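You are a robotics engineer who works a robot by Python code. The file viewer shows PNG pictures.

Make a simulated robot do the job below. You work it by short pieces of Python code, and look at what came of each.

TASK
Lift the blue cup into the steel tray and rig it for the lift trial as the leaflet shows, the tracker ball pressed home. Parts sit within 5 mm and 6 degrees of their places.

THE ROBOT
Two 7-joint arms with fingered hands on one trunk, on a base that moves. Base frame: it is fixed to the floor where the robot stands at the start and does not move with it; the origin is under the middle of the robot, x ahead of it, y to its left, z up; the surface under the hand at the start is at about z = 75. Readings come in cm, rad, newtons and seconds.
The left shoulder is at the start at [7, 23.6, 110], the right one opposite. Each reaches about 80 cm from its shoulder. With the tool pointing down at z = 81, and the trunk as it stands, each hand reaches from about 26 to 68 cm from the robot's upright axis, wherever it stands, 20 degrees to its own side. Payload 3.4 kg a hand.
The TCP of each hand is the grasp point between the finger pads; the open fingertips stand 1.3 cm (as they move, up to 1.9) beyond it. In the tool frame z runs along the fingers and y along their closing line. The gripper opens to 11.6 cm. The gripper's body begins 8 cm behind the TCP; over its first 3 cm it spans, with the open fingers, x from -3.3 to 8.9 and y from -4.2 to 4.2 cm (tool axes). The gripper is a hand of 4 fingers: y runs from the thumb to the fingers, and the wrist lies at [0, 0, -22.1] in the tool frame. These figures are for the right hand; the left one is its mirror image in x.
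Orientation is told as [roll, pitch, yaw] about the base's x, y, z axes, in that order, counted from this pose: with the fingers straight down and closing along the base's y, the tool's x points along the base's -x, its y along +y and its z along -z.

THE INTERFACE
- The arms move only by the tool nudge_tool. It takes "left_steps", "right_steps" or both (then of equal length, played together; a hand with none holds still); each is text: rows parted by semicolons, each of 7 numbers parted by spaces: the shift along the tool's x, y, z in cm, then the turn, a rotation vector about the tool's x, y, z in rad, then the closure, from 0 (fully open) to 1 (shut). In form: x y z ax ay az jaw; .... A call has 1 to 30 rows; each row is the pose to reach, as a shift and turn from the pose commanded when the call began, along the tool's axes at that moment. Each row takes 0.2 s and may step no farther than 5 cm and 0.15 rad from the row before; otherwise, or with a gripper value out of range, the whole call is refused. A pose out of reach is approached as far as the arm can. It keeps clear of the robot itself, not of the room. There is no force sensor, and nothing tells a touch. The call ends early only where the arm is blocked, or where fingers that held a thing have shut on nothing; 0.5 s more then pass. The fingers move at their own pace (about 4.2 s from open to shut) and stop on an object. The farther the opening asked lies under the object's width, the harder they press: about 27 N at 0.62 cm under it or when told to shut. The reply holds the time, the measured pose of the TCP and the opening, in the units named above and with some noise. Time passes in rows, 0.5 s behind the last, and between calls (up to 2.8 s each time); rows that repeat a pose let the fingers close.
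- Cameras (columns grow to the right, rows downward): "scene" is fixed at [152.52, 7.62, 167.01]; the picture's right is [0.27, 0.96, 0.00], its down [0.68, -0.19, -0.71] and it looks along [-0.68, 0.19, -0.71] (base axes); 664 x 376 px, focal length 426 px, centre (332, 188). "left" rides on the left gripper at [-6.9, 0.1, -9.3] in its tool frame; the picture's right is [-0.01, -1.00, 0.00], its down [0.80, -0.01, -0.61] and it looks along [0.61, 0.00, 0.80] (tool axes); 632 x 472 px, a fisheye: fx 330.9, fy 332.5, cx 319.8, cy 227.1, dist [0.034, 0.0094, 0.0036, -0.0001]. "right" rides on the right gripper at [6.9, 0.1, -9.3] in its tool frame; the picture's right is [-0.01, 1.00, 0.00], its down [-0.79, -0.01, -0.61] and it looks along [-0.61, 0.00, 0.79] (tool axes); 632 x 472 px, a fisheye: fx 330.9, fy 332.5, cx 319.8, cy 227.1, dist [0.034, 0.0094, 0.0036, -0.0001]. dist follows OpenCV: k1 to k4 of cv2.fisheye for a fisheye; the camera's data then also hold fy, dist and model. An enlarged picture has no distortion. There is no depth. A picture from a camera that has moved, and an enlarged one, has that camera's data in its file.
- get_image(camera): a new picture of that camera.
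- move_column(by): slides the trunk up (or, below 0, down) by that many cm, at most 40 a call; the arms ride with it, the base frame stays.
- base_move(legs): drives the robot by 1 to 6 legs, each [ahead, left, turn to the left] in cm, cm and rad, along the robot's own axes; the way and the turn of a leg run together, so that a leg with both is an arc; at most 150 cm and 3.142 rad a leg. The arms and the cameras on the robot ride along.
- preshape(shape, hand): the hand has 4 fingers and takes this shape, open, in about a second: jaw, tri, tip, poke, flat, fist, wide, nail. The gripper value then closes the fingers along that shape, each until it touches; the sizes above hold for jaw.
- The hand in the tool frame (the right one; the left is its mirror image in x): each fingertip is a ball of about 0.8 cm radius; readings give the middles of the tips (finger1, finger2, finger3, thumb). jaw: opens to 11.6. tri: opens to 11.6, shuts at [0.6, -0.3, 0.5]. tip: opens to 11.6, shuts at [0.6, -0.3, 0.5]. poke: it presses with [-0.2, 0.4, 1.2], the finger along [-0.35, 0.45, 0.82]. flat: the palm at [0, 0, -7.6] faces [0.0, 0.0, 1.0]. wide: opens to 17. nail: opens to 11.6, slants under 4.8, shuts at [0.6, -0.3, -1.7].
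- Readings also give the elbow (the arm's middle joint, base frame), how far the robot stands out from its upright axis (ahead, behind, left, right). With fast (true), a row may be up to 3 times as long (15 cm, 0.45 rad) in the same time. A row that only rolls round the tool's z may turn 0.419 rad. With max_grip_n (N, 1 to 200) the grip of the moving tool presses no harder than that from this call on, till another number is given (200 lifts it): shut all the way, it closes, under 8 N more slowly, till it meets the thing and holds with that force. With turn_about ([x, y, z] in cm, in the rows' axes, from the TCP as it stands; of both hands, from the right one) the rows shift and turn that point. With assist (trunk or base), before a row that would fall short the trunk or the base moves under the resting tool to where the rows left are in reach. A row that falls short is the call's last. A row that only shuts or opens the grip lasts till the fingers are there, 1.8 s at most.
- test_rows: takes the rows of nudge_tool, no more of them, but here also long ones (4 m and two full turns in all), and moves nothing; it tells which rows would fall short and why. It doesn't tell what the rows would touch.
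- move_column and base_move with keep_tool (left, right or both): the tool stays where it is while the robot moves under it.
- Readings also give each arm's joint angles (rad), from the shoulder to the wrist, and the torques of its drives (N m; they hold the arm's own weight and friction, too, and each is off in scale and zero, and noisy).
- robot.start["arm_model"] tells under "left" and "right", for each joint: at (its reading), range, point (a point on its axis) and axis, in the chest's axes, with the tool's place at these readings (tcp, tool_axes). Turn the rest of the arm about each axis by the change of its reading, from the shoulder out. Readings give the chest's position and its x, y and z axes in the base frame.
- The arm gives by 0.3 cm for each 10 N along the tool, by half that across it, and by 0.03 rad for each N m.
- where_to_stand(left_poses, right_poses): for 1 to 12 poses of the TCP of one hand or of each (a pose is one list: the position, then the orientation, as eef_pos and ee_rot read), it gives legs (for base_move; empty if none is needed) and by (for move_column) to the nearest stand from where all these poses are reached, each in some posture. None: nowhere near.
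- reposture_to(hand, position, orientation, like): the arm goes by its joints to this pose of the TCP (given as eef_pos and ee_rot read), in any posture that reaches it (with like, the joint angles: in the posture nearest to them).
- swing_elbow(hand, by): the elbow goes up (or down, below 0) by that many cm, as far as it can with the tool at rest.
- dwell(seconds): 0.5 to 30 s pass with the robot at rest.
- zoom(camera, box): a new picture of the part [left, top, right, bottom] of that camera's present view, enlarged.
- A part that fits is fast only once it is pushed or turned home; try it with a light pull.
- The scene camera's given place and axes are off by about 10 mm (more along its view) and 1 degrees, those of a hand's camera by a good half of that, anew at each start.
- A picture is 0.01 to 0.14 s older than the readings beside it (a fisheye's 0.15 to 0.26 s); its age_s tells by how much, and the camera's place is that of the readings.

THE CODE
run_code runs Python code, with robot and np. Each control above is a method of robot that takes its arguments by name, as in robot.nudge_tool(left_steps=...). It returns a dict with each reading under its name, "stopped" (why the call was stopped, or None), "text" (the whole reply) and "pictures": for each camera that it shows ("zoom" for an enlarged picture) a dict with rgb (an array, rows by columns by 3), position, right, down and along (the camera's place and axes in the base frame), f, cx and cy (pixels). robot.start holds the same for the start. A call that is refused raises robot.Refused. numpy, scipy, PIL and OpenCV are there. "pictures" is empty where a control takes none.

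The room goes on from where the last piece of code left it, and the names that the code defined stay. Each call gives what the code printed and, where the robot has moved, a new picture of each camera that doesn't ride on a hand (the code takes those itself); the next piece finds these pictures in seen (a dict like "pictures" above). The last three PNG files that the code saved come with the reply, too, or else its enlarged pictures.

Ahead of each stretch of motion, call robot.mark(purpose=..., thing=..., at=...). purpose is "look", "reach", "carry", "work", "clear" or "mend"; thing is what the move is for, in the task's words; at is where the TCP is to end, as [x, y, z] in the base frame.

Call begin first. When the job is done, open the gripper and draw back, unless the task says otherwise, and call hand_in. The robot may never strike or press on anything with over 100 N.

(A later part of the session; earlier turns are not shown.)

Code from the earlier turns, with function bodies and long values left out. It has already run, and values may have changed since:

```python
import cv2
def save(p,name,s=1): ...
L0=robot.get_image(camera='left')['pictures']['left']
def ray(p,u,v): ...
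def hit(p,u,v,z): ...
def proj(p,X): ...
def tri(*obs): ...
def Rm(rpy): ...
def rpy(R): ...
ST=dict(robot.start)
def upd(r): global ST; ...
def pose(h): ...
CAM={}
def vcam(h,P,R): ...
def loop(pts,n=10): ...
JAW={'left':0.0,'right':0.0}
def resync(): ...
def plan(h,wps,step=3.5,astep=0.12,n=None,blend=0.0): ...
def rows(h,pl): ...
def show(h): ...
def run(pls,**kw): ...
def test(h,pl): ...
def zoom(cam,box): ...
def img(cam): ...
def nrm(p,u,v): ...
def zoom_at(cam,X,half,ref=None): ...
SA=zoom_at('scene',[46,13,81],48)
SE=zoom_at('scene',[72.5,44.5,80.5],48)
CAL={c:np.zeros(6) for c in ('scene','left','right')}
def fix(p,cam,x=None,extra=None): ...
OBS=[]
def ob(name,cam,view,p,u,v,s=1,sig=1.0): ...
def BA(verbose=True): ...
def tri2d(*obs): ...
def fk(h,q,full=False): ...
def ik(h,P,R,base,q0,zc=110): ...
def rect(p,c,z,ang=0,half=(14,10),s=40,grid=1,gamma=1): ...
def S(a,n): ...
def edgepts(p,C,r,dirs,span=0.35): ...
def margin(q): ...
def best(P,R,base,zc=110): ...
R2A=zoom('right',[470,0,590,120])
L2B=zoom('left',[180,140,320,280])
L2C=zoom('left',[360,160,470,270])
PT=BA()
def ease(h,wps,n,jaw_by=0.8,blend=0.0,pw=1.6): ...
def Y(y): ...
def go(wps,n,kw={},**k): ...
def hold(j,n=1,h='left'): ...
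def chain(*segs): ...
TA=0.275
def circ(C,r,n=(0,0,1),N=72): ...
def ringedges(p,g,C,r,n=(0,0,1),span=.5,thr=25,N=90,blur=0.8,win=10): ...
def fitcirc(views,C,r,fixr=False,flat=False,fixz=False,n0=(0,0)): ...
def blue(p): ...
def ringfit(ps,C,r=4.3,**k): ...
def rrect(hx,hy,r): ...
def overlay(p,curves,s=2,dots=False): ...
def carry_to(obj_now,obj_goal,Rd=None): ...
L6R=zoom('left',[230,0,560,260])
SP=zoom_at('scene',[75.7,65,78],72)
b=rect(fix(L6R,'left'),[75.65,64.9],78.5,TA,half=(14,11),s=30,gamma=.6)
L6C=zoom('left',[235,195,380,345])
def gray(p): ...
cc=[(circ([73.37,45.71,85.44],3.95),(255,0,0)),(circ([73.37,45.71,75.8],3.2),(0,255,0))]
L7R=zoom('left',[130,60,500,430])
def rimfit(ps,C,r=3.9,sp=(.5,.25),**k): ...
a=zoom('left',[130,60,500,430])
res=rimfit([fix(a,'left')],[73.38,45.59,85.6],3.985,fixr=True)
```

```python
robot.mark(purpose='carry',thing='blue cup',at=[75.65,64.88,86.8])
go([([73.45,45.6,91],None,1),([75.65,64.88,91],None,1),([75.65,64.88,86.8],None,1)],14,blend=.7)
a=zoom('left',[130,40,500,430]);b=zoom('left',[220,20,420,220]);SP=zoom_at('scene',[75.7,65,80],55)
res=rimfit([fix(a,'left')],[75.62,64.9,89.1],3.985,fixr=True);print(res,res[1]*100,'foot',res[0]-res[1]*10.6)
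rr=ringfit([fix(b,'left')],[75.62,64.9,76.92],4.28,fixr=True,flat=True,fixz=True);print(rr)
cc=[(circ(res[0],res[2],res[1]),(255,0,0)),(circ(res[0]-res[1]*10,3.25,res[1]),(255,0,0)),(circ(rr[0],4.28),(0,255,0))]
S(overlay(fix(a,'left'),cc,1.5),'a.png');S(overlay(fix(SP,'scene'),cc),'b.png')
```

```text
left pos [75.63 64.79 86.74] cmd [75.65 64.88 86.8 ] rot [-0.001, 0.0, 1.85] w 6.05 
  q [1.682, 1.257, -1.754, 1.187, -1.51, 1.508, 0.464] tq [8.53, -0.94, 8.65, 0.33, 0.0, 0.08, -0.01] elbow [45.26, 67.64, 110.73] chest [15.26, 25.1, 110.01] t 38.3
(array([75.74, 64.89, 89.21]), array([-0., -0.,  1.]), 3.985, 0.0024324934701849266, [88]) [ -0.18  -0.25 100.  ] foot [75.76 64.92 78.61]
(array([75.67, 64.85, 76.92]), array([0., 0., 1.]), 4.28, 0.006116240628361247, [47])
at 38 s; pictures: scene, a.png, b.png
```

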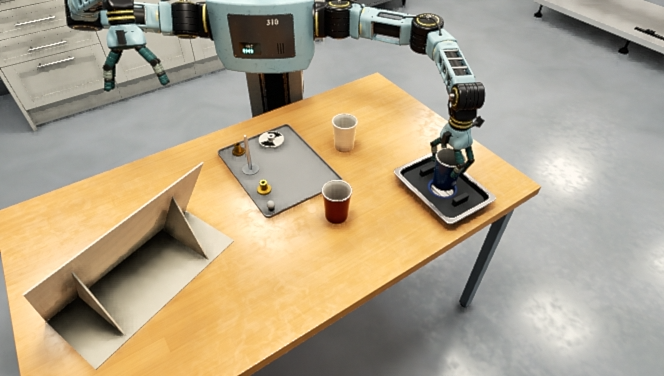

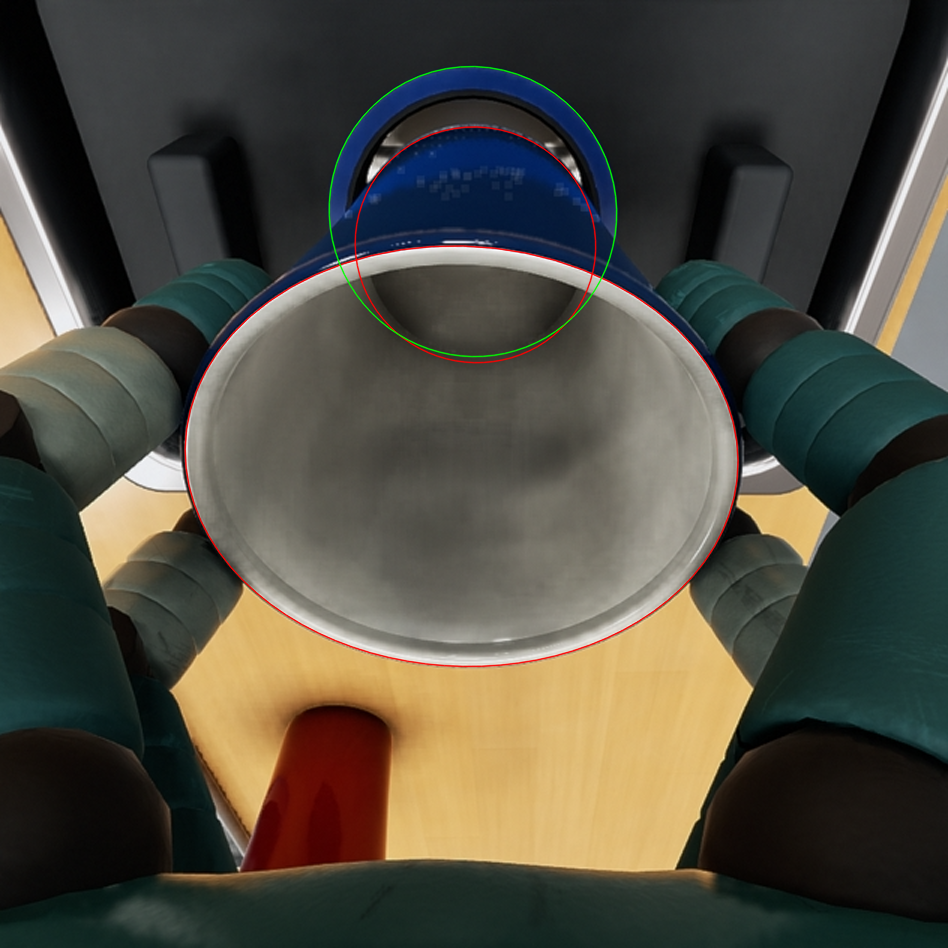

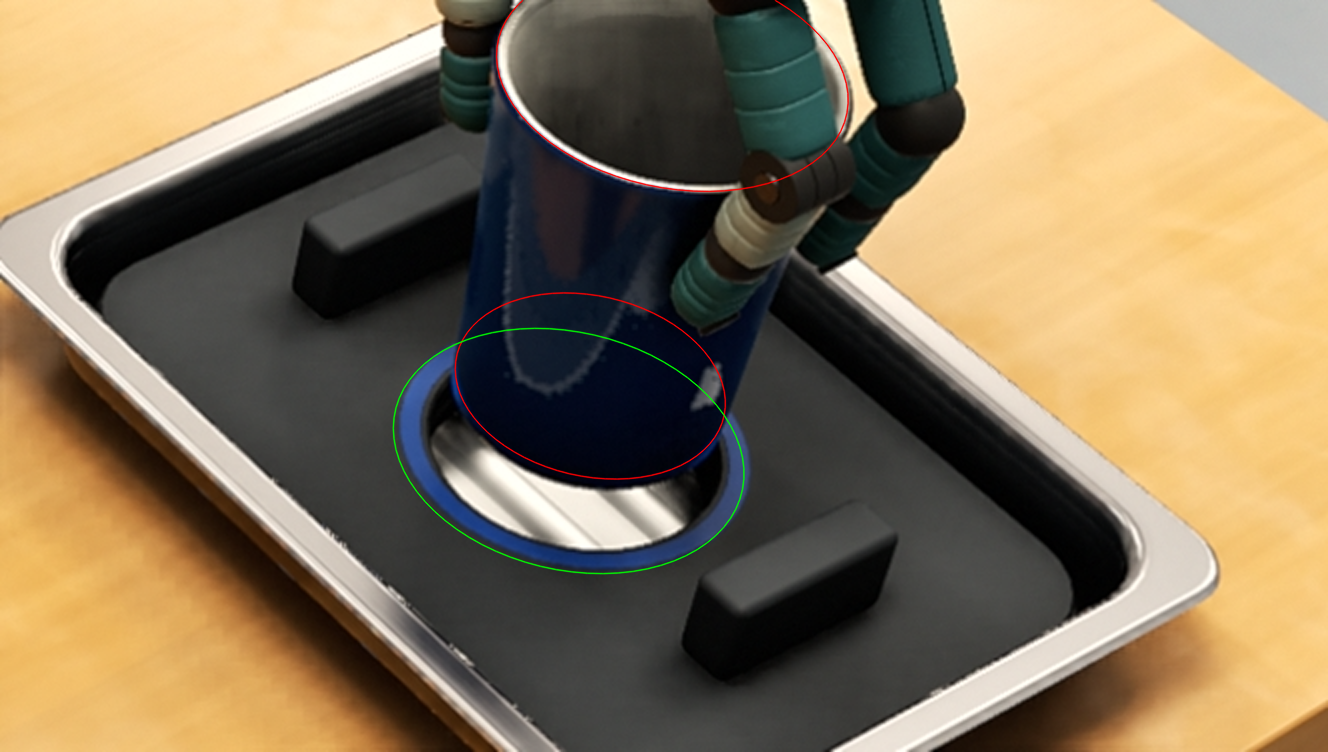

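```python
robot.mark(purpose='carry',thing='blue cup',at=[75.58,64.85,83.45])
go([([75.58,64.85,85.5],None,1),([75.58,64.85,83.45],None,1)],7)
a=zoom('left',[130,40,500,430]);SP=zoom_at('scene',[75.7,65,80],55)
res=rimfit([fix(a,'left')],[75.62,64.9,85.9],3.985,fixr=True);print(res,res[1]*100,'foot',res[0]-res[1]*10.6,ST['left_fingertips'])
cc=[(circ(res[0],res[2],res[1]),(255,0,0)),(circ(rr[0],4.28),(0,255,0))]
S(overlay(fix(a,'left'),cc,1.5),'a.png');S(overlay(fix(SP,'scene'),cc,1.5),'b.png')
```

```text
left pos [75.58 64.79 83.68] cmd [75.58 64.85 83.45] rot [-0.001, 0.0, 1.85] w 6.04 
  q [1.614, 1.253, -1.766, 1.187, -1.499, 1.429, 0.464] tq [7.68, -0.55, 8.12, 0.05, 0.1, 0.09, -0.09] elbow [45.1, 67.47, 109.7] chest [15.26, 25.1, 110.01] t 40.1
(array([75.47, 64.94, 85.98]), array([-0., -0.,  1.]), 3.985, 0.0036394648409678876, [90]) [ -0.19  -0.03 100.  ] foot [75.49 64.94 75.38] [[-1.88, 4.0, 0.43], [1.86, 3.97, 0.34], [1.89, -3.91, 0.36], [-1.87, -3.76, 0.4]]
at 40 s; pictures: scene, a.png, b.png
```

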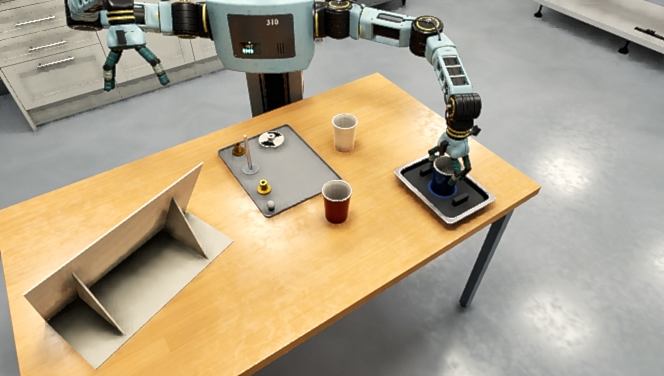

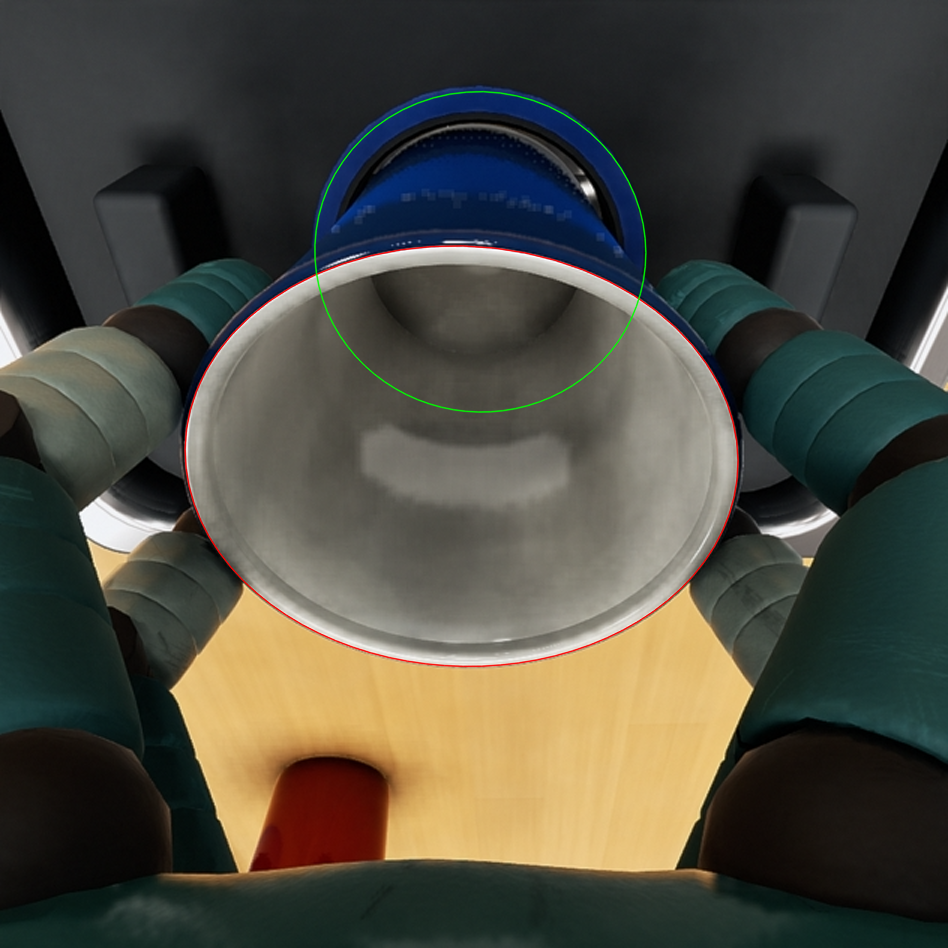

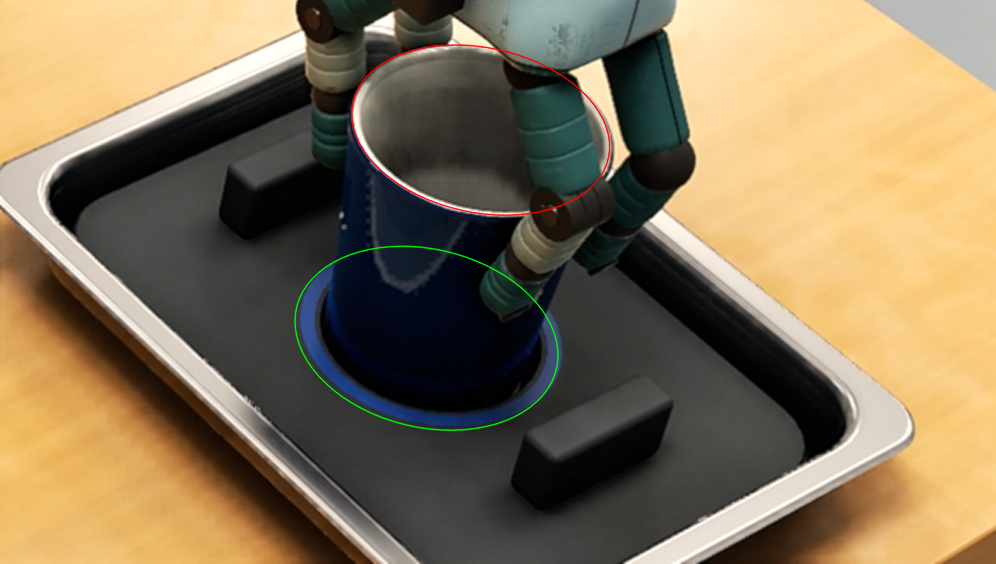

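```python
robot.mark(purpose='clear',thing='blue cup',at=[75.4,64.3,93])
run({'left':chain(lambda:plan('left',[([75.6,64.85,83.38],None,0.4)],n=1),lambda:hold(0.22,1),lambda:ease('left',[([75.58,64.85,89],None,0.05),([75.4,64.3,93],None,0.0)],7,blend=.5))})
r=upd(robot.preshape(shape='tri',hand='left'));print(r['stopped'],ST['left_fingertips'],ST['left_grip_width']);JAW['left']=0
ps=[img('left') for i in range(6)];print(np.array([p['position'] for p in ps]),np.array([p['along'] for p in ps])*100)
a=zoom('left',[200,30,430,260]);SP=zoom_at('scene',[75.7,65,83],60)
res=rimfit([fix(a,'left')],[75.62,64.9,85.9],3.985,fixr=True);print(res,res[1]*100)
S(np.hstack([cv2.resize(ps[0]['rgb'],(846,632)),a['rgb']]),'a.png');save(SP,'b.png',1.5)
```

```text
left pos [75.34 64.26 93.09] cmd [75.4 64.3 93. ] rot [-0.003, 0.002, 1.85] w 11.47 
  q [1.772, 1.255, -1.669, 1.204, -1.546, 1.676, 0.485] tq [7.94, -1.91, 8.02, 0.25, 0.04, 0.13, -0.08] elbow [44.91, 67.44, 111.85] chest [15.22, 25.07, 110.01] t 43.2
None [[-1.88, 6.7, 0.5], [1.85, 6.62, 0.45], [1.87, -6.65, 0.5], [-1.74, -6.62, 0.36]] 11.47
[[ 73.38  70.89 102.22]
 [ 73.38  70.89 102.22]
 [ 73.38  70.89 102.22]
 [ 73.38  70.89 102.22]
 [ 73.38  70.89 102.22]
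 [ 73.38  70.89 102.22]] [[ 17.29 -58.19 -79.47]
 [ 17.29 -58.19 -79.47]
 [ 17.29 -58.19 -79.47]
 [ 17.29 -58.19 -79.47]
 [ 17.29 -58.19 -79.47]
 [ 17.29 -58.19 -79.47]]
(array([75.51, 64.91, 85.94]), array([-0., -0.,  1.]), 3.985, 0.003180271670919721, [90]) [ -0.08  -0.25 100.  ]
at 44 s; pictures: scene, a.png, b.png
```

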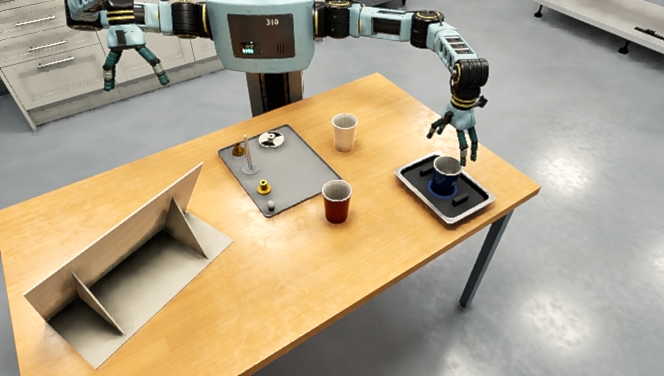

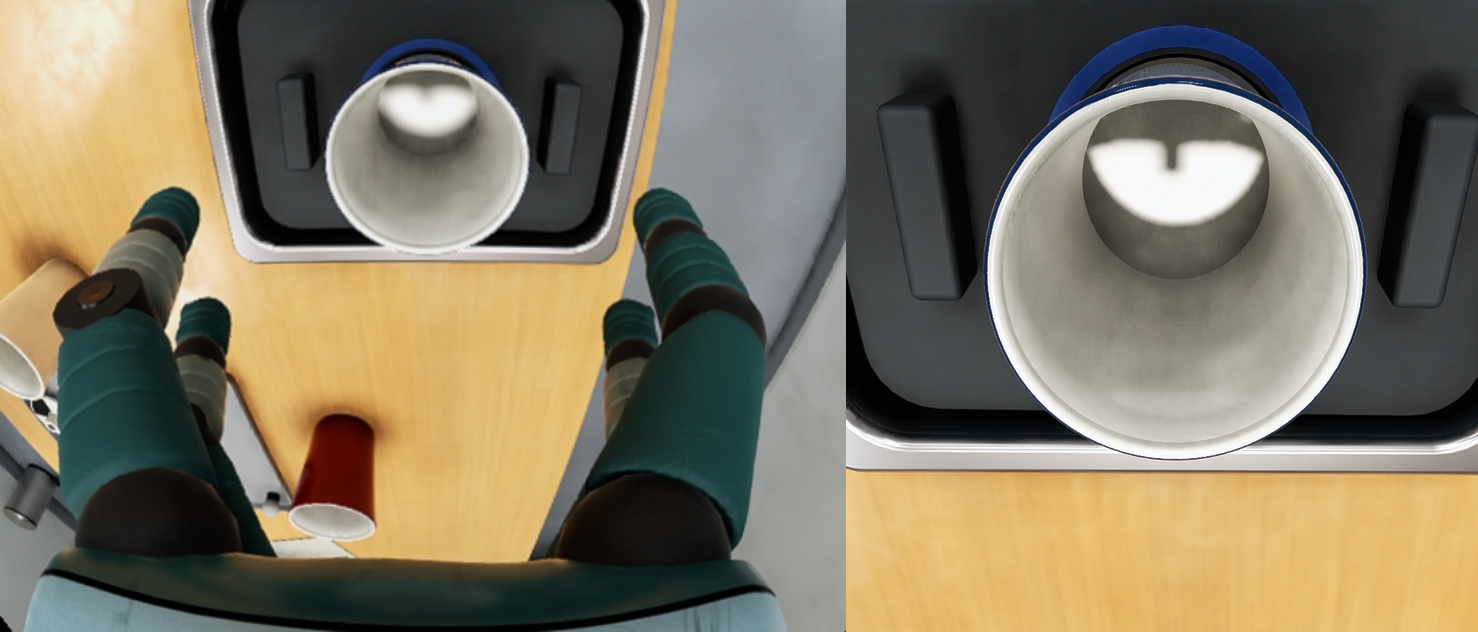

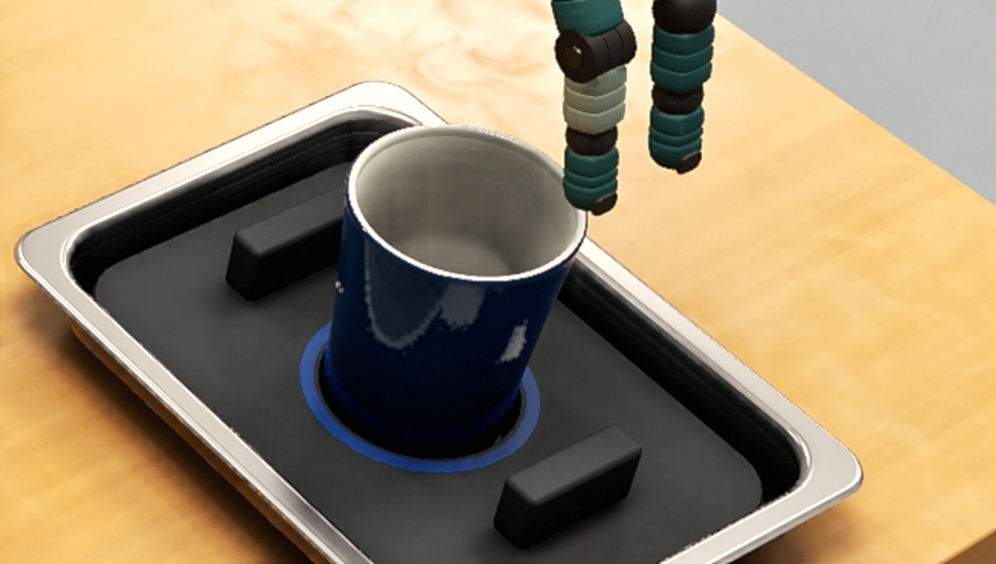

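```python
CUP=np.array([75.52,64.91]);L8=a
for z in (75.8,76,76.2,76.4): print(z,hit(fix(a,'left'),330,278,z),hit(fix(a,'left'),237,181,z),hit(fix(a,'left'),423,181,z))
def tcp_for(X,R,off): return np.array(X,float)-R@np.array(off,float)
P=tcp_for([50.63,11.07,92],Y(1.0),[-.6,-.3,0])
robot.mark(purpose='reach',thing='mast',at=list(P))
go([([66,45,95],Y(1.55),0.4),(P+[1,2,3],Y(1.0),.7),(P,Y(1.0),0.7)],20,blend=1);print(ST['left_fingertips'])
L9=img('left');L9Z=zoom('left',[200,30,430,290])
S(np.hstack([cv2.resize(L9['rgb'],(846,632)),L9Z['rgb']]),'a.png');SP=zoom_at('scene',[50.6,11,92],48);save(SP,'b.png',1.5)
```

```text
75.8 [76.36 62.06 75.8 ] [72.67 64.18 75.8 ] [78.32 65.83 75.8 ]
76 [76.34 62.13 76.  ] [72.68 64.23 76.  ] [78.29 65.87 76.  ]
76.2 [76.32 62.19 76.2 ] [72.69 64.28 76.2 ] [78.25 65.9  76.2 ]
76.4 [76.3  62.26 76.4 ] [72.7  64.32 76.4 ] [78.22 65.94 76.4 ]
left pos [50.04 10.77 91.95] cmd [50.05 10.73 92.  ] rot [-0.001, -0.001, 0.999] w 3.47 
  q [1.765, 0.171, -1.621, 1.735, -1.389, 1.522, 1.244] tq [8.87, 0.59, 8.47, -0.05, 0.05, 0.06, -0.09] elbow [54.62, 41.04, 114.91] chest [15.35, 25.08, 109.84] t 49.4
[[-1.9, 2.56, 0.5], [1.84, 2.55, 0.5], [1.94, -2.53, 0.39], [-1.84, -2.64, 0.49]]
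at 49 s; pictures: scene, a.png, b.png
```

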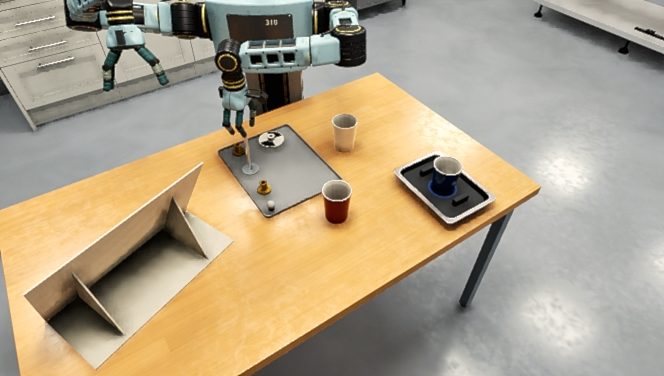

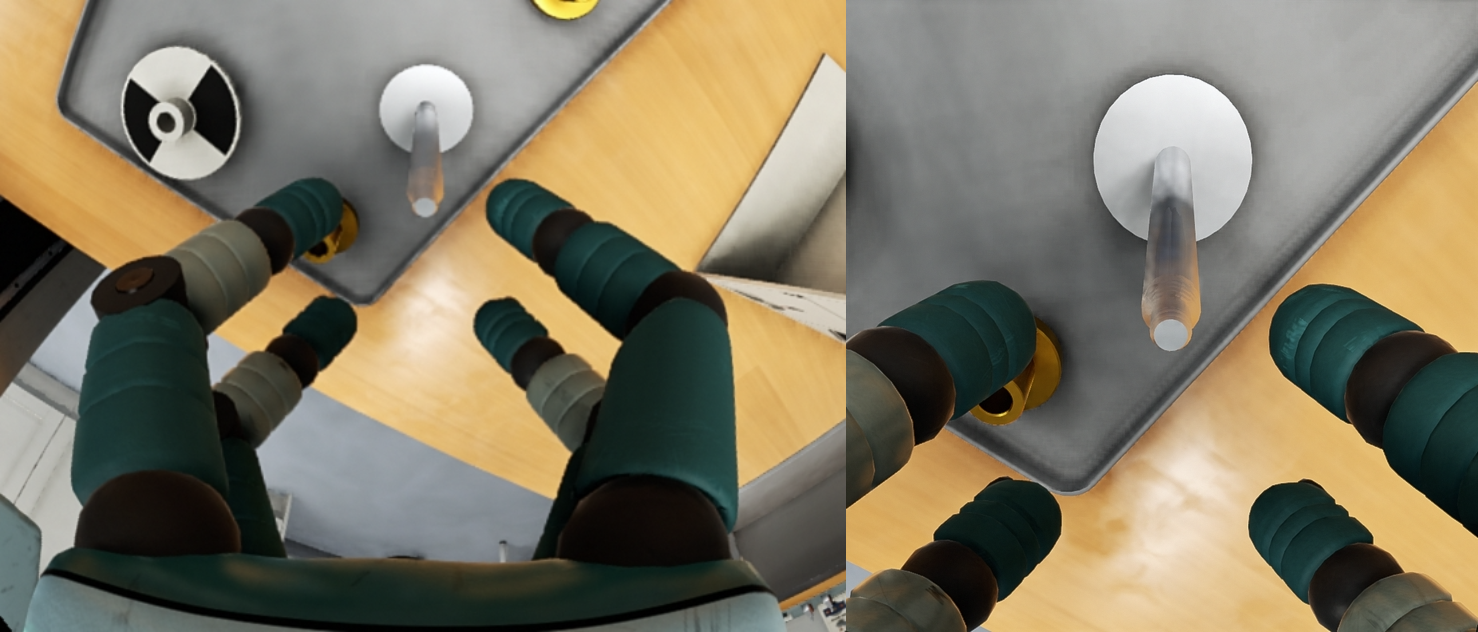

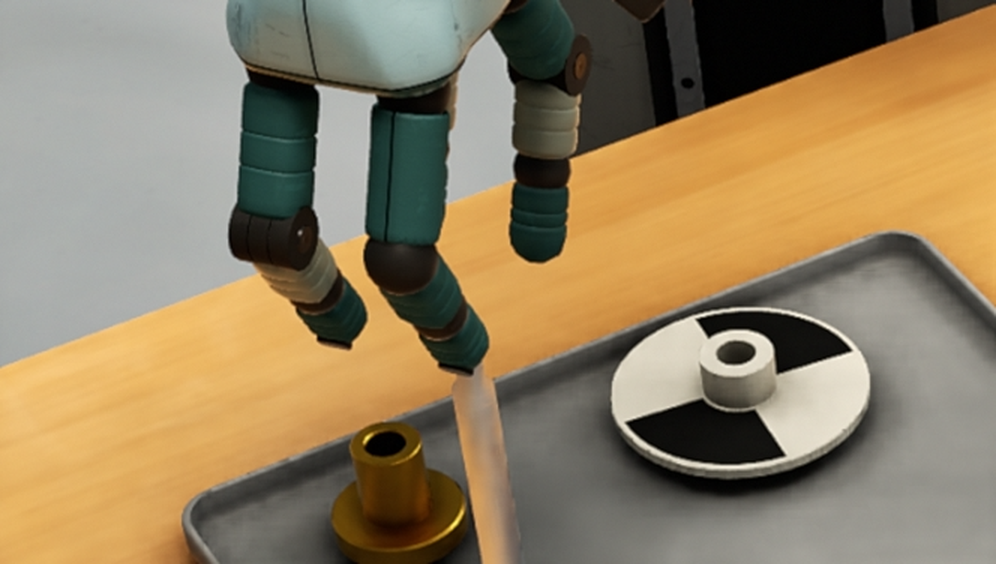

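```python
ob('rod','left','L9',L9Z,324,335)
L9A=zoom('left',[80,25,195,140])
def corners(p,cam,names,view):
    g=cv2.cvtColor(p['rgb'],cv2.COLOR_RGB2GRAY);out=[]
    for n in names:
        uv=(proj(fix(p,cam),PT[n])-.5).astype(np.float32).reshape(1,1,2);u0=uv.copy()
        cv2.cornerSubPix(g,uv,(6,6),(-1,-1),(3,50,.01));print(n,(uv-u0).ravel());ob(n,cam,view,p,*(uv.ravel()+.5),1,1.5)
corners(L9A,'left',['d+x','d-y','d+y','d-x'],'L9')
PT=BA()
def lathe(c,prof,n=(0,0,1),col=(255,0,0)):
    n=np.array(n,float)/np.linalg.norm(n);return [(circ(np.array(c)+n*dz,r,n),col) for r,dz in prof]
MAST=[(0.27,0),(0.35,-0.85),(0.55,-1.0),(0.55,-13.3),(2.65,-13.3),(2.65,-13.6)]
BRASS=[(0.62,0),(1.05,0),(1.05,-2.65),(2.05,-2.65),(2.05,-3.45)]
LID=[(0.65,0),(1.2,0),(1.2,-1.35),(4.2,-1.35),(4.2,-1.65)]
BALL=[(1.15,0),(0.85,-1.1),(0.85,-2.05)]
cc=lathe(PT['rod'],MAST)+lathe(PT['bA'],BRASS)+lathe(PT['bB'],BRASS)+lathe(PT['disc'],LID)+lathe(PT['ball'],BALL)
S(np.hstack([overlay(fix(R2A,'right'),cc,1.4),overlay(fix(L2B,'left'),cc,1.4)]),'a.png');S(np.hstack([overlay(fix(L2C,'left'),cc,1.4),overlay(fix(L9A,'left'),cc,1.4)]),'b.png');S(overlay(fix(SA,'scene'),cc),'c.png')
```

```text
d+x [0. 0.]
d-y [-0.7  -3.98]
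d+y [0. 0.]
d-x [-5.97 -0.49]
scene [ 0.48  0.16 -0.34] [-0.15  0.4  -0.08] sd [0.37 0.42 0.29] [0.17 0.15 0.1 ]
left [0.41 0.48 0.08] [ 0.01 -0.17  0.13] sd [0.06 0.07 0.07] [0.13 0.11 0.1 ]
right [ 0.2   0.24 -0.37] [-0.02  0.46  0.84] sd [0.14 0.13 0.11] [0.14 0.13 0.15]
bA [41.23  8.45 78.8 ] sd [0.07 0.08 0.11]
bB [60.87 13.68 78.82] sd [0.07 0.07 0.11]
ball [68.99 14.37 77.38] sd [0.08 0.08 0.12]
blue [73.36 45.72 85.4 ] sd [0.13 0.12 0.17]
d+x [42.32 20.7  76.45] sd [0.06 0.06 0.11]
d+y [37.61 23.82 76.47] sd [0.07 0.06 0.11]
d-x [34.51 19.16 76.55] sd [0.08 0.07 0.11]
d-y [39.23 16.04 76.51] sd [0.07 0.07 0.11]
disc [38.41 19.92 77.84] sd [0.07 0.07 0.11]
leaf [ 74.22   0.01 101.35] sd [0.26 0.15 0.17]
ring [55.06 25.6  76.77] sd [0.16 0.08 0.18]
rod [50.66 11.1  88.97] sd [0.06 0.07 0.09]
stand [77.29  2.58 75.03] sd [0.16 0.13 0.2 ]
tip0 [-1.88  6.58  0.5 ] sd [0.03 0.04 0.04]
tip1 [1.88 6.6  0.51] sd [0.04 0.03 0.04]
tip2 [ 1.89 -6.6   0.5 ] sd [0.04 0.03 0.04]
tip3 [-1.86 -6.59  0.49] sd [0.04 0.04 0.04]
trib1 [66.46 66.43 75.27] sd [0.12 0.14 0.27]
trib2 [67.06 64.09 75.25] sd [0.11 0.13 0.26]
white [46.91 43.04 85.3 ] sd [0.19 0.19 0.23]
wtip0 [ 34.19  49.9  105.11] sd [0.08 0.06 0.07]
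wtip2 [ 30.42  36.69 105.09] sd [0.08 0.06 0.06]
wtip3 [ 34.22  36.72 105.1 ] sd [0.08 0.06 0.06]
rms 0.5218140893493113 [('d-y', 'L0', array([-0.8, -1.5])), ('d-x', 'S', array([-0. , -1.7])), ('d-x', 'L9', array([ 1.8, -0.7]))]
at 49 s; pictures: a.png, b.png, c.png
```

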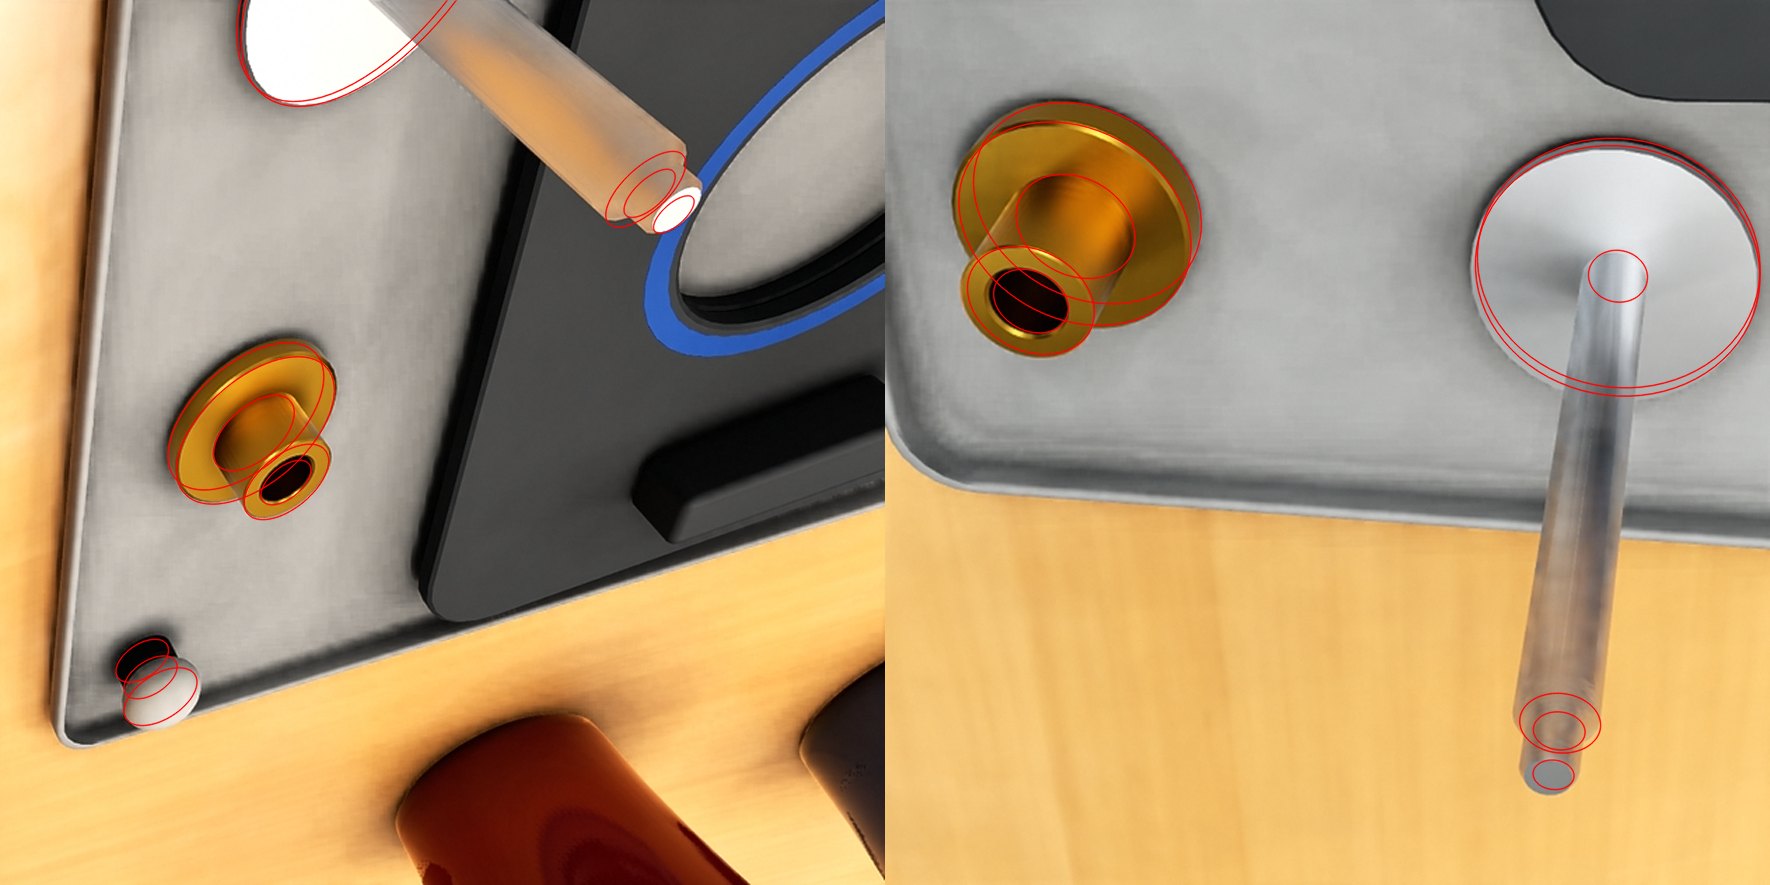

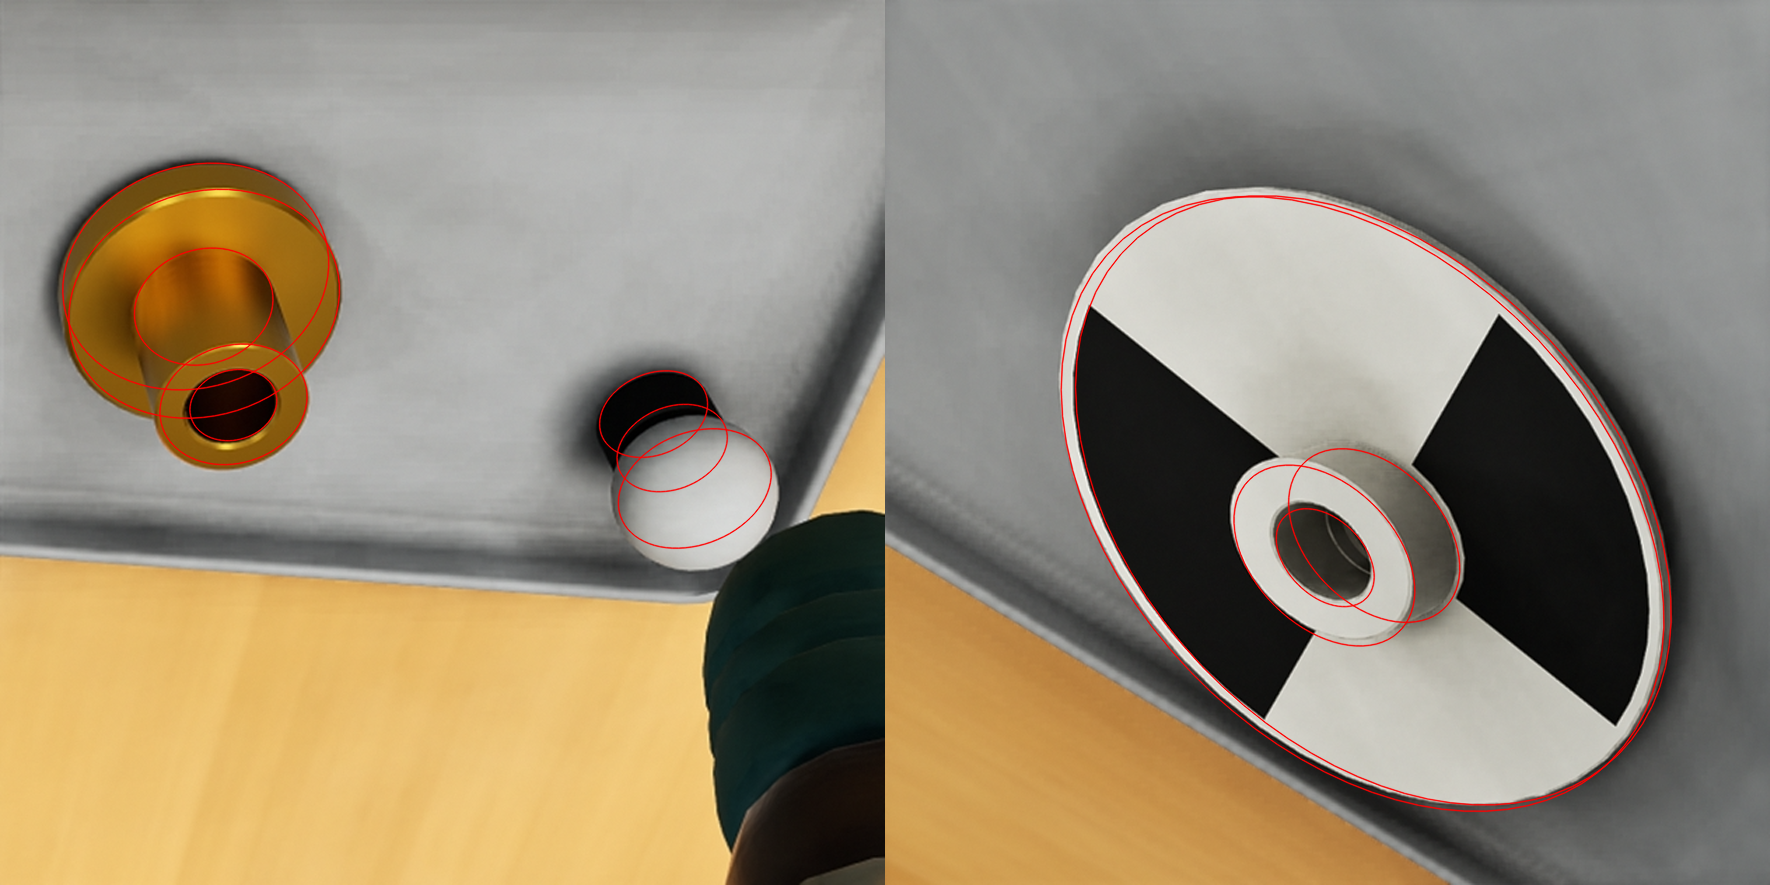

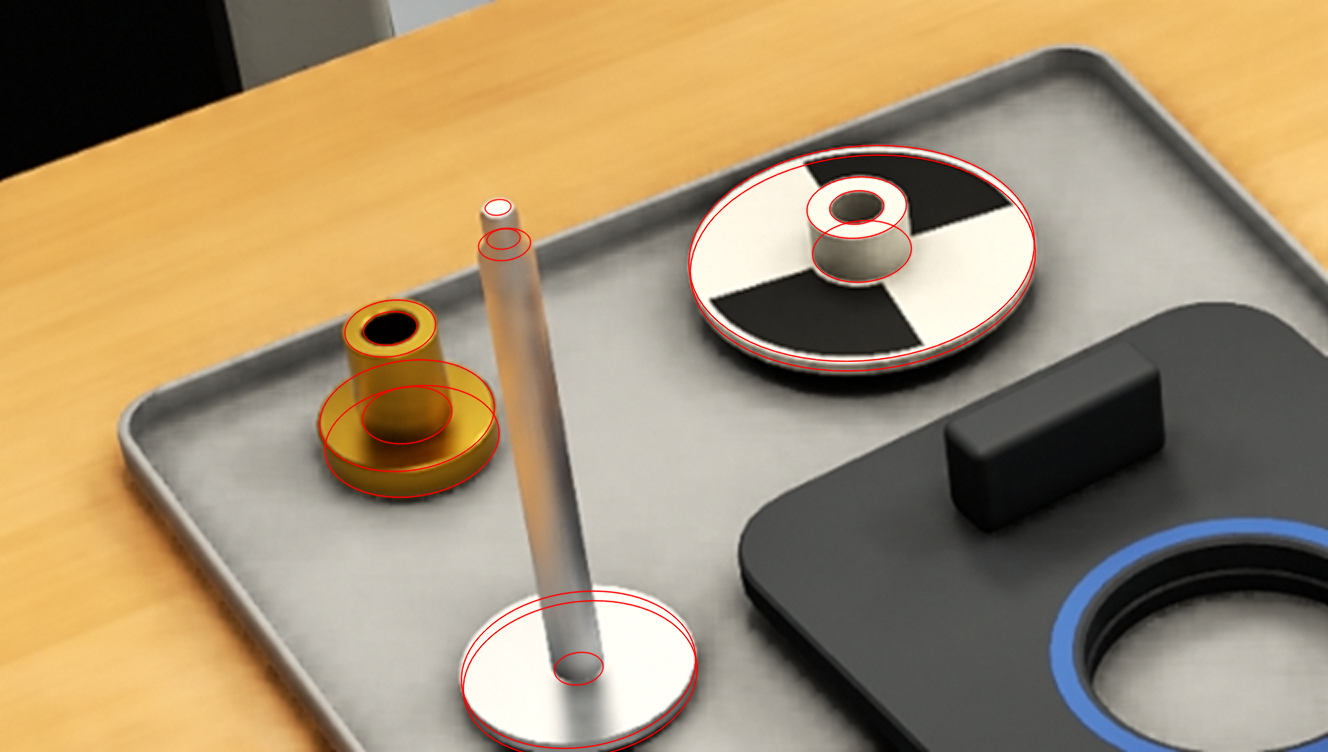

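```python
OBS[:]=[o for o in OBS if not (o[2]=='L9' and o[0].startswith('d'))]
for n,uv in (('d+y',(1090,306)),('d+x',(1499,314)),('d-y',(1617,726)),('d-x',(1265,718))): ob(n,'left','L9',L9A,uv[0]-885,uv[1],1.4)
PT=BA(False);print(CAL['left'][:3],np.degrees(CAL['left'][3:]),{k:PT[k] for k in ('rod','bA','bB','disc','ball')})
PIN=np.array([-1.88,0,0.5])
P=tcp_for([*PT['rod'][:2],87.1],Y(1.0),PIN)
robot.mark(purpose='reach',thing='mast',at=list(P))
go([(P+[0,0,2.5],None,.78),(P,None,0.78)],6,blend=.4);print(ST['left_fingertips'])
L10=zoom('left',[220,60,400,260])
def tool(p):
    q=dict(p);q.update(CAM['left']);return fix(q,'left')
def tipc(col=(255,255,255)):
    o=tool(L0)['position'];return [(circ(t,.8,np.array(t)-o),col) for t in ST['left_fingertips']]
a=overlay(fix(L10,'left'),lathe(PT['rod'],MAST),1.4);b=overlay(tool(L10),tipc()+lathe([-1.88,0,.5-1.87],MAST,(0,0,-1),(0,255,0)),1.4)
S(np.hstack([a,b]),'a.png');SP=zoom_at('scene',[50.6,11,87],48);save(SP,'b.png',1.5)
```

```text
[0.4  0.42 0.07] [-0.13 -0.14  0.08] {'rod': array([50.66, 11.12, 88.99]), 'bA': array([41.25,  8.46, 78.81]), 'bB': array([60.89, 13.7 , 78.85]), 'disc': array([38.43, 19.92, 77.85]), 'ball': array([69.02, 14.4 , 77.42])}
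left pos [49.61  9.55 87.4 ] cmd [49.65  9.54 87.6 ] rot [0.001, -0.003, 1.0] w 2.4 
  q [1.696, 0.117, -1.689, 1.7, -1.461, 1.454, 1.257] tq [8.84, -0.27, 8.34, -0.23, -0.01, 0.01, -0.1] elbow [54.59, 39.74, 113.07] chest [15.35, 25.07, 109.85] t 50.9
[[-1.93, 1.99, 0.48], [1.88, 2.06, 0.52], [1.92, -1.9, 0.5], [-1.81, -2.08, 0.47]]
at 51 s; pictures: scene, a.png, b.png
```

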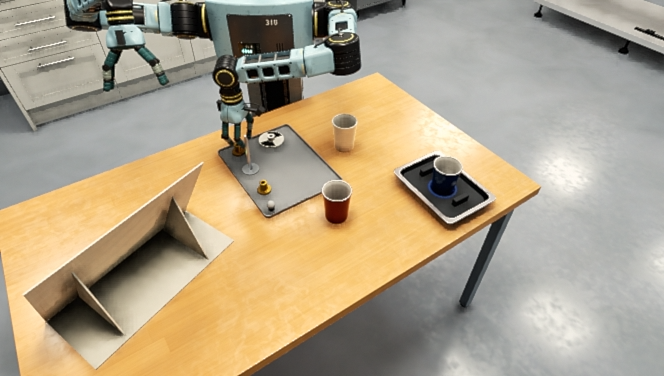

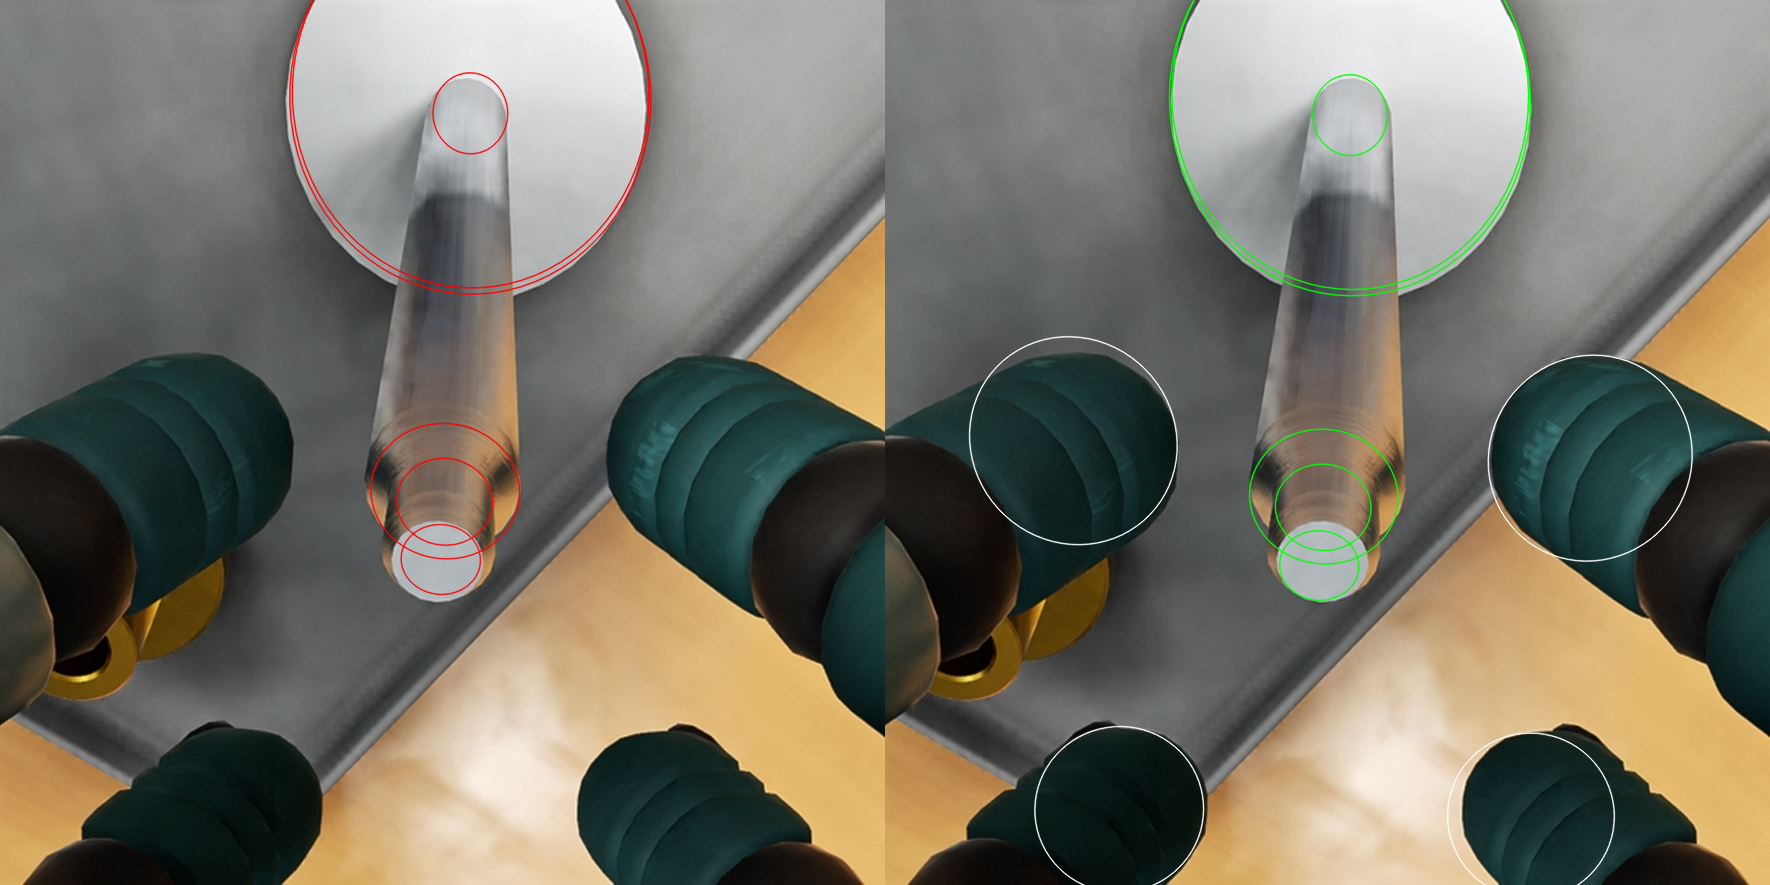

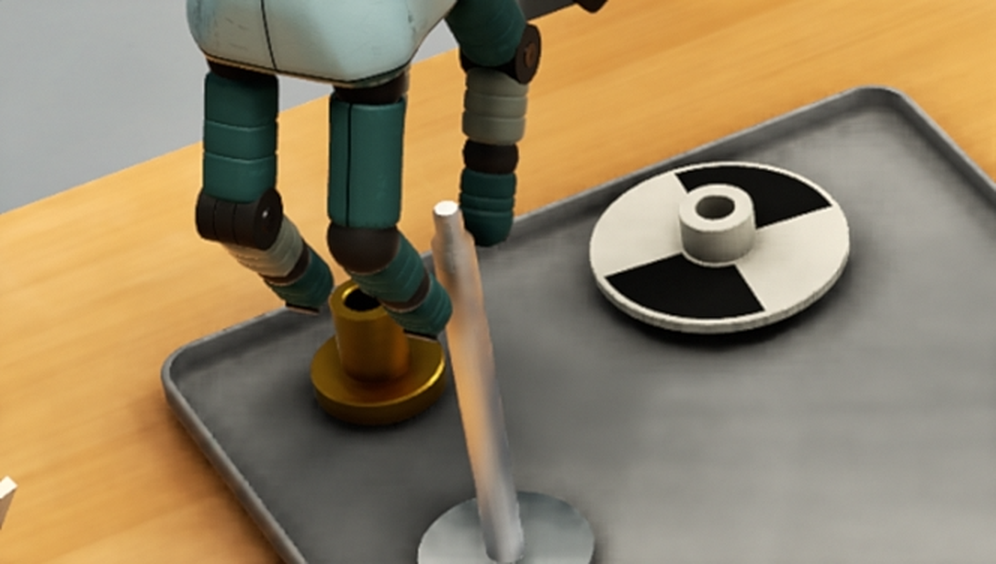

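```python
MAST=[(0.31,0),(0.4,-0.15),(0.4,-0.85),(0.58,-1.05),(0.58,-13.25),(2.67,-13.25),(2.67,-13.6)]
run({'left':hold(1,1)},max_grip_n=16);print(ST['left_fingertips'])
L11=zoom('left',[200,30,430,260])
S(overlay(fix(L11,'left'),lathe(PT['rod'],MAST),1.4),'a.png');SP=zoom_at('scene',[50.6,11,84],48);save(SP,'b.png',1.5)
```

```text
left pos [49.62  9.55 87.38] cmd [49.65  9.54 87.6 ] rot [0.001, -0.001, 1.0] w 0.53 
  q [1.696, 0.117, -1.689, 1.7, -1.461, 1.454, 1.258] tq [9.03, 0.47, 8.71, 0.04, 0.06, 0.09, -0.03] elbow [54.59, 39.74, 113.07] chest [15.35, 25.06, 109.84] t 52.6
[[-1.95, 1.29, 0.43], [1.87, 0.54, 0.21], [1.93, -0.51, 0.23], [-1.87, -0.9, 0.44]]
at 53 s; pictures: scene, a.png, b.png
```

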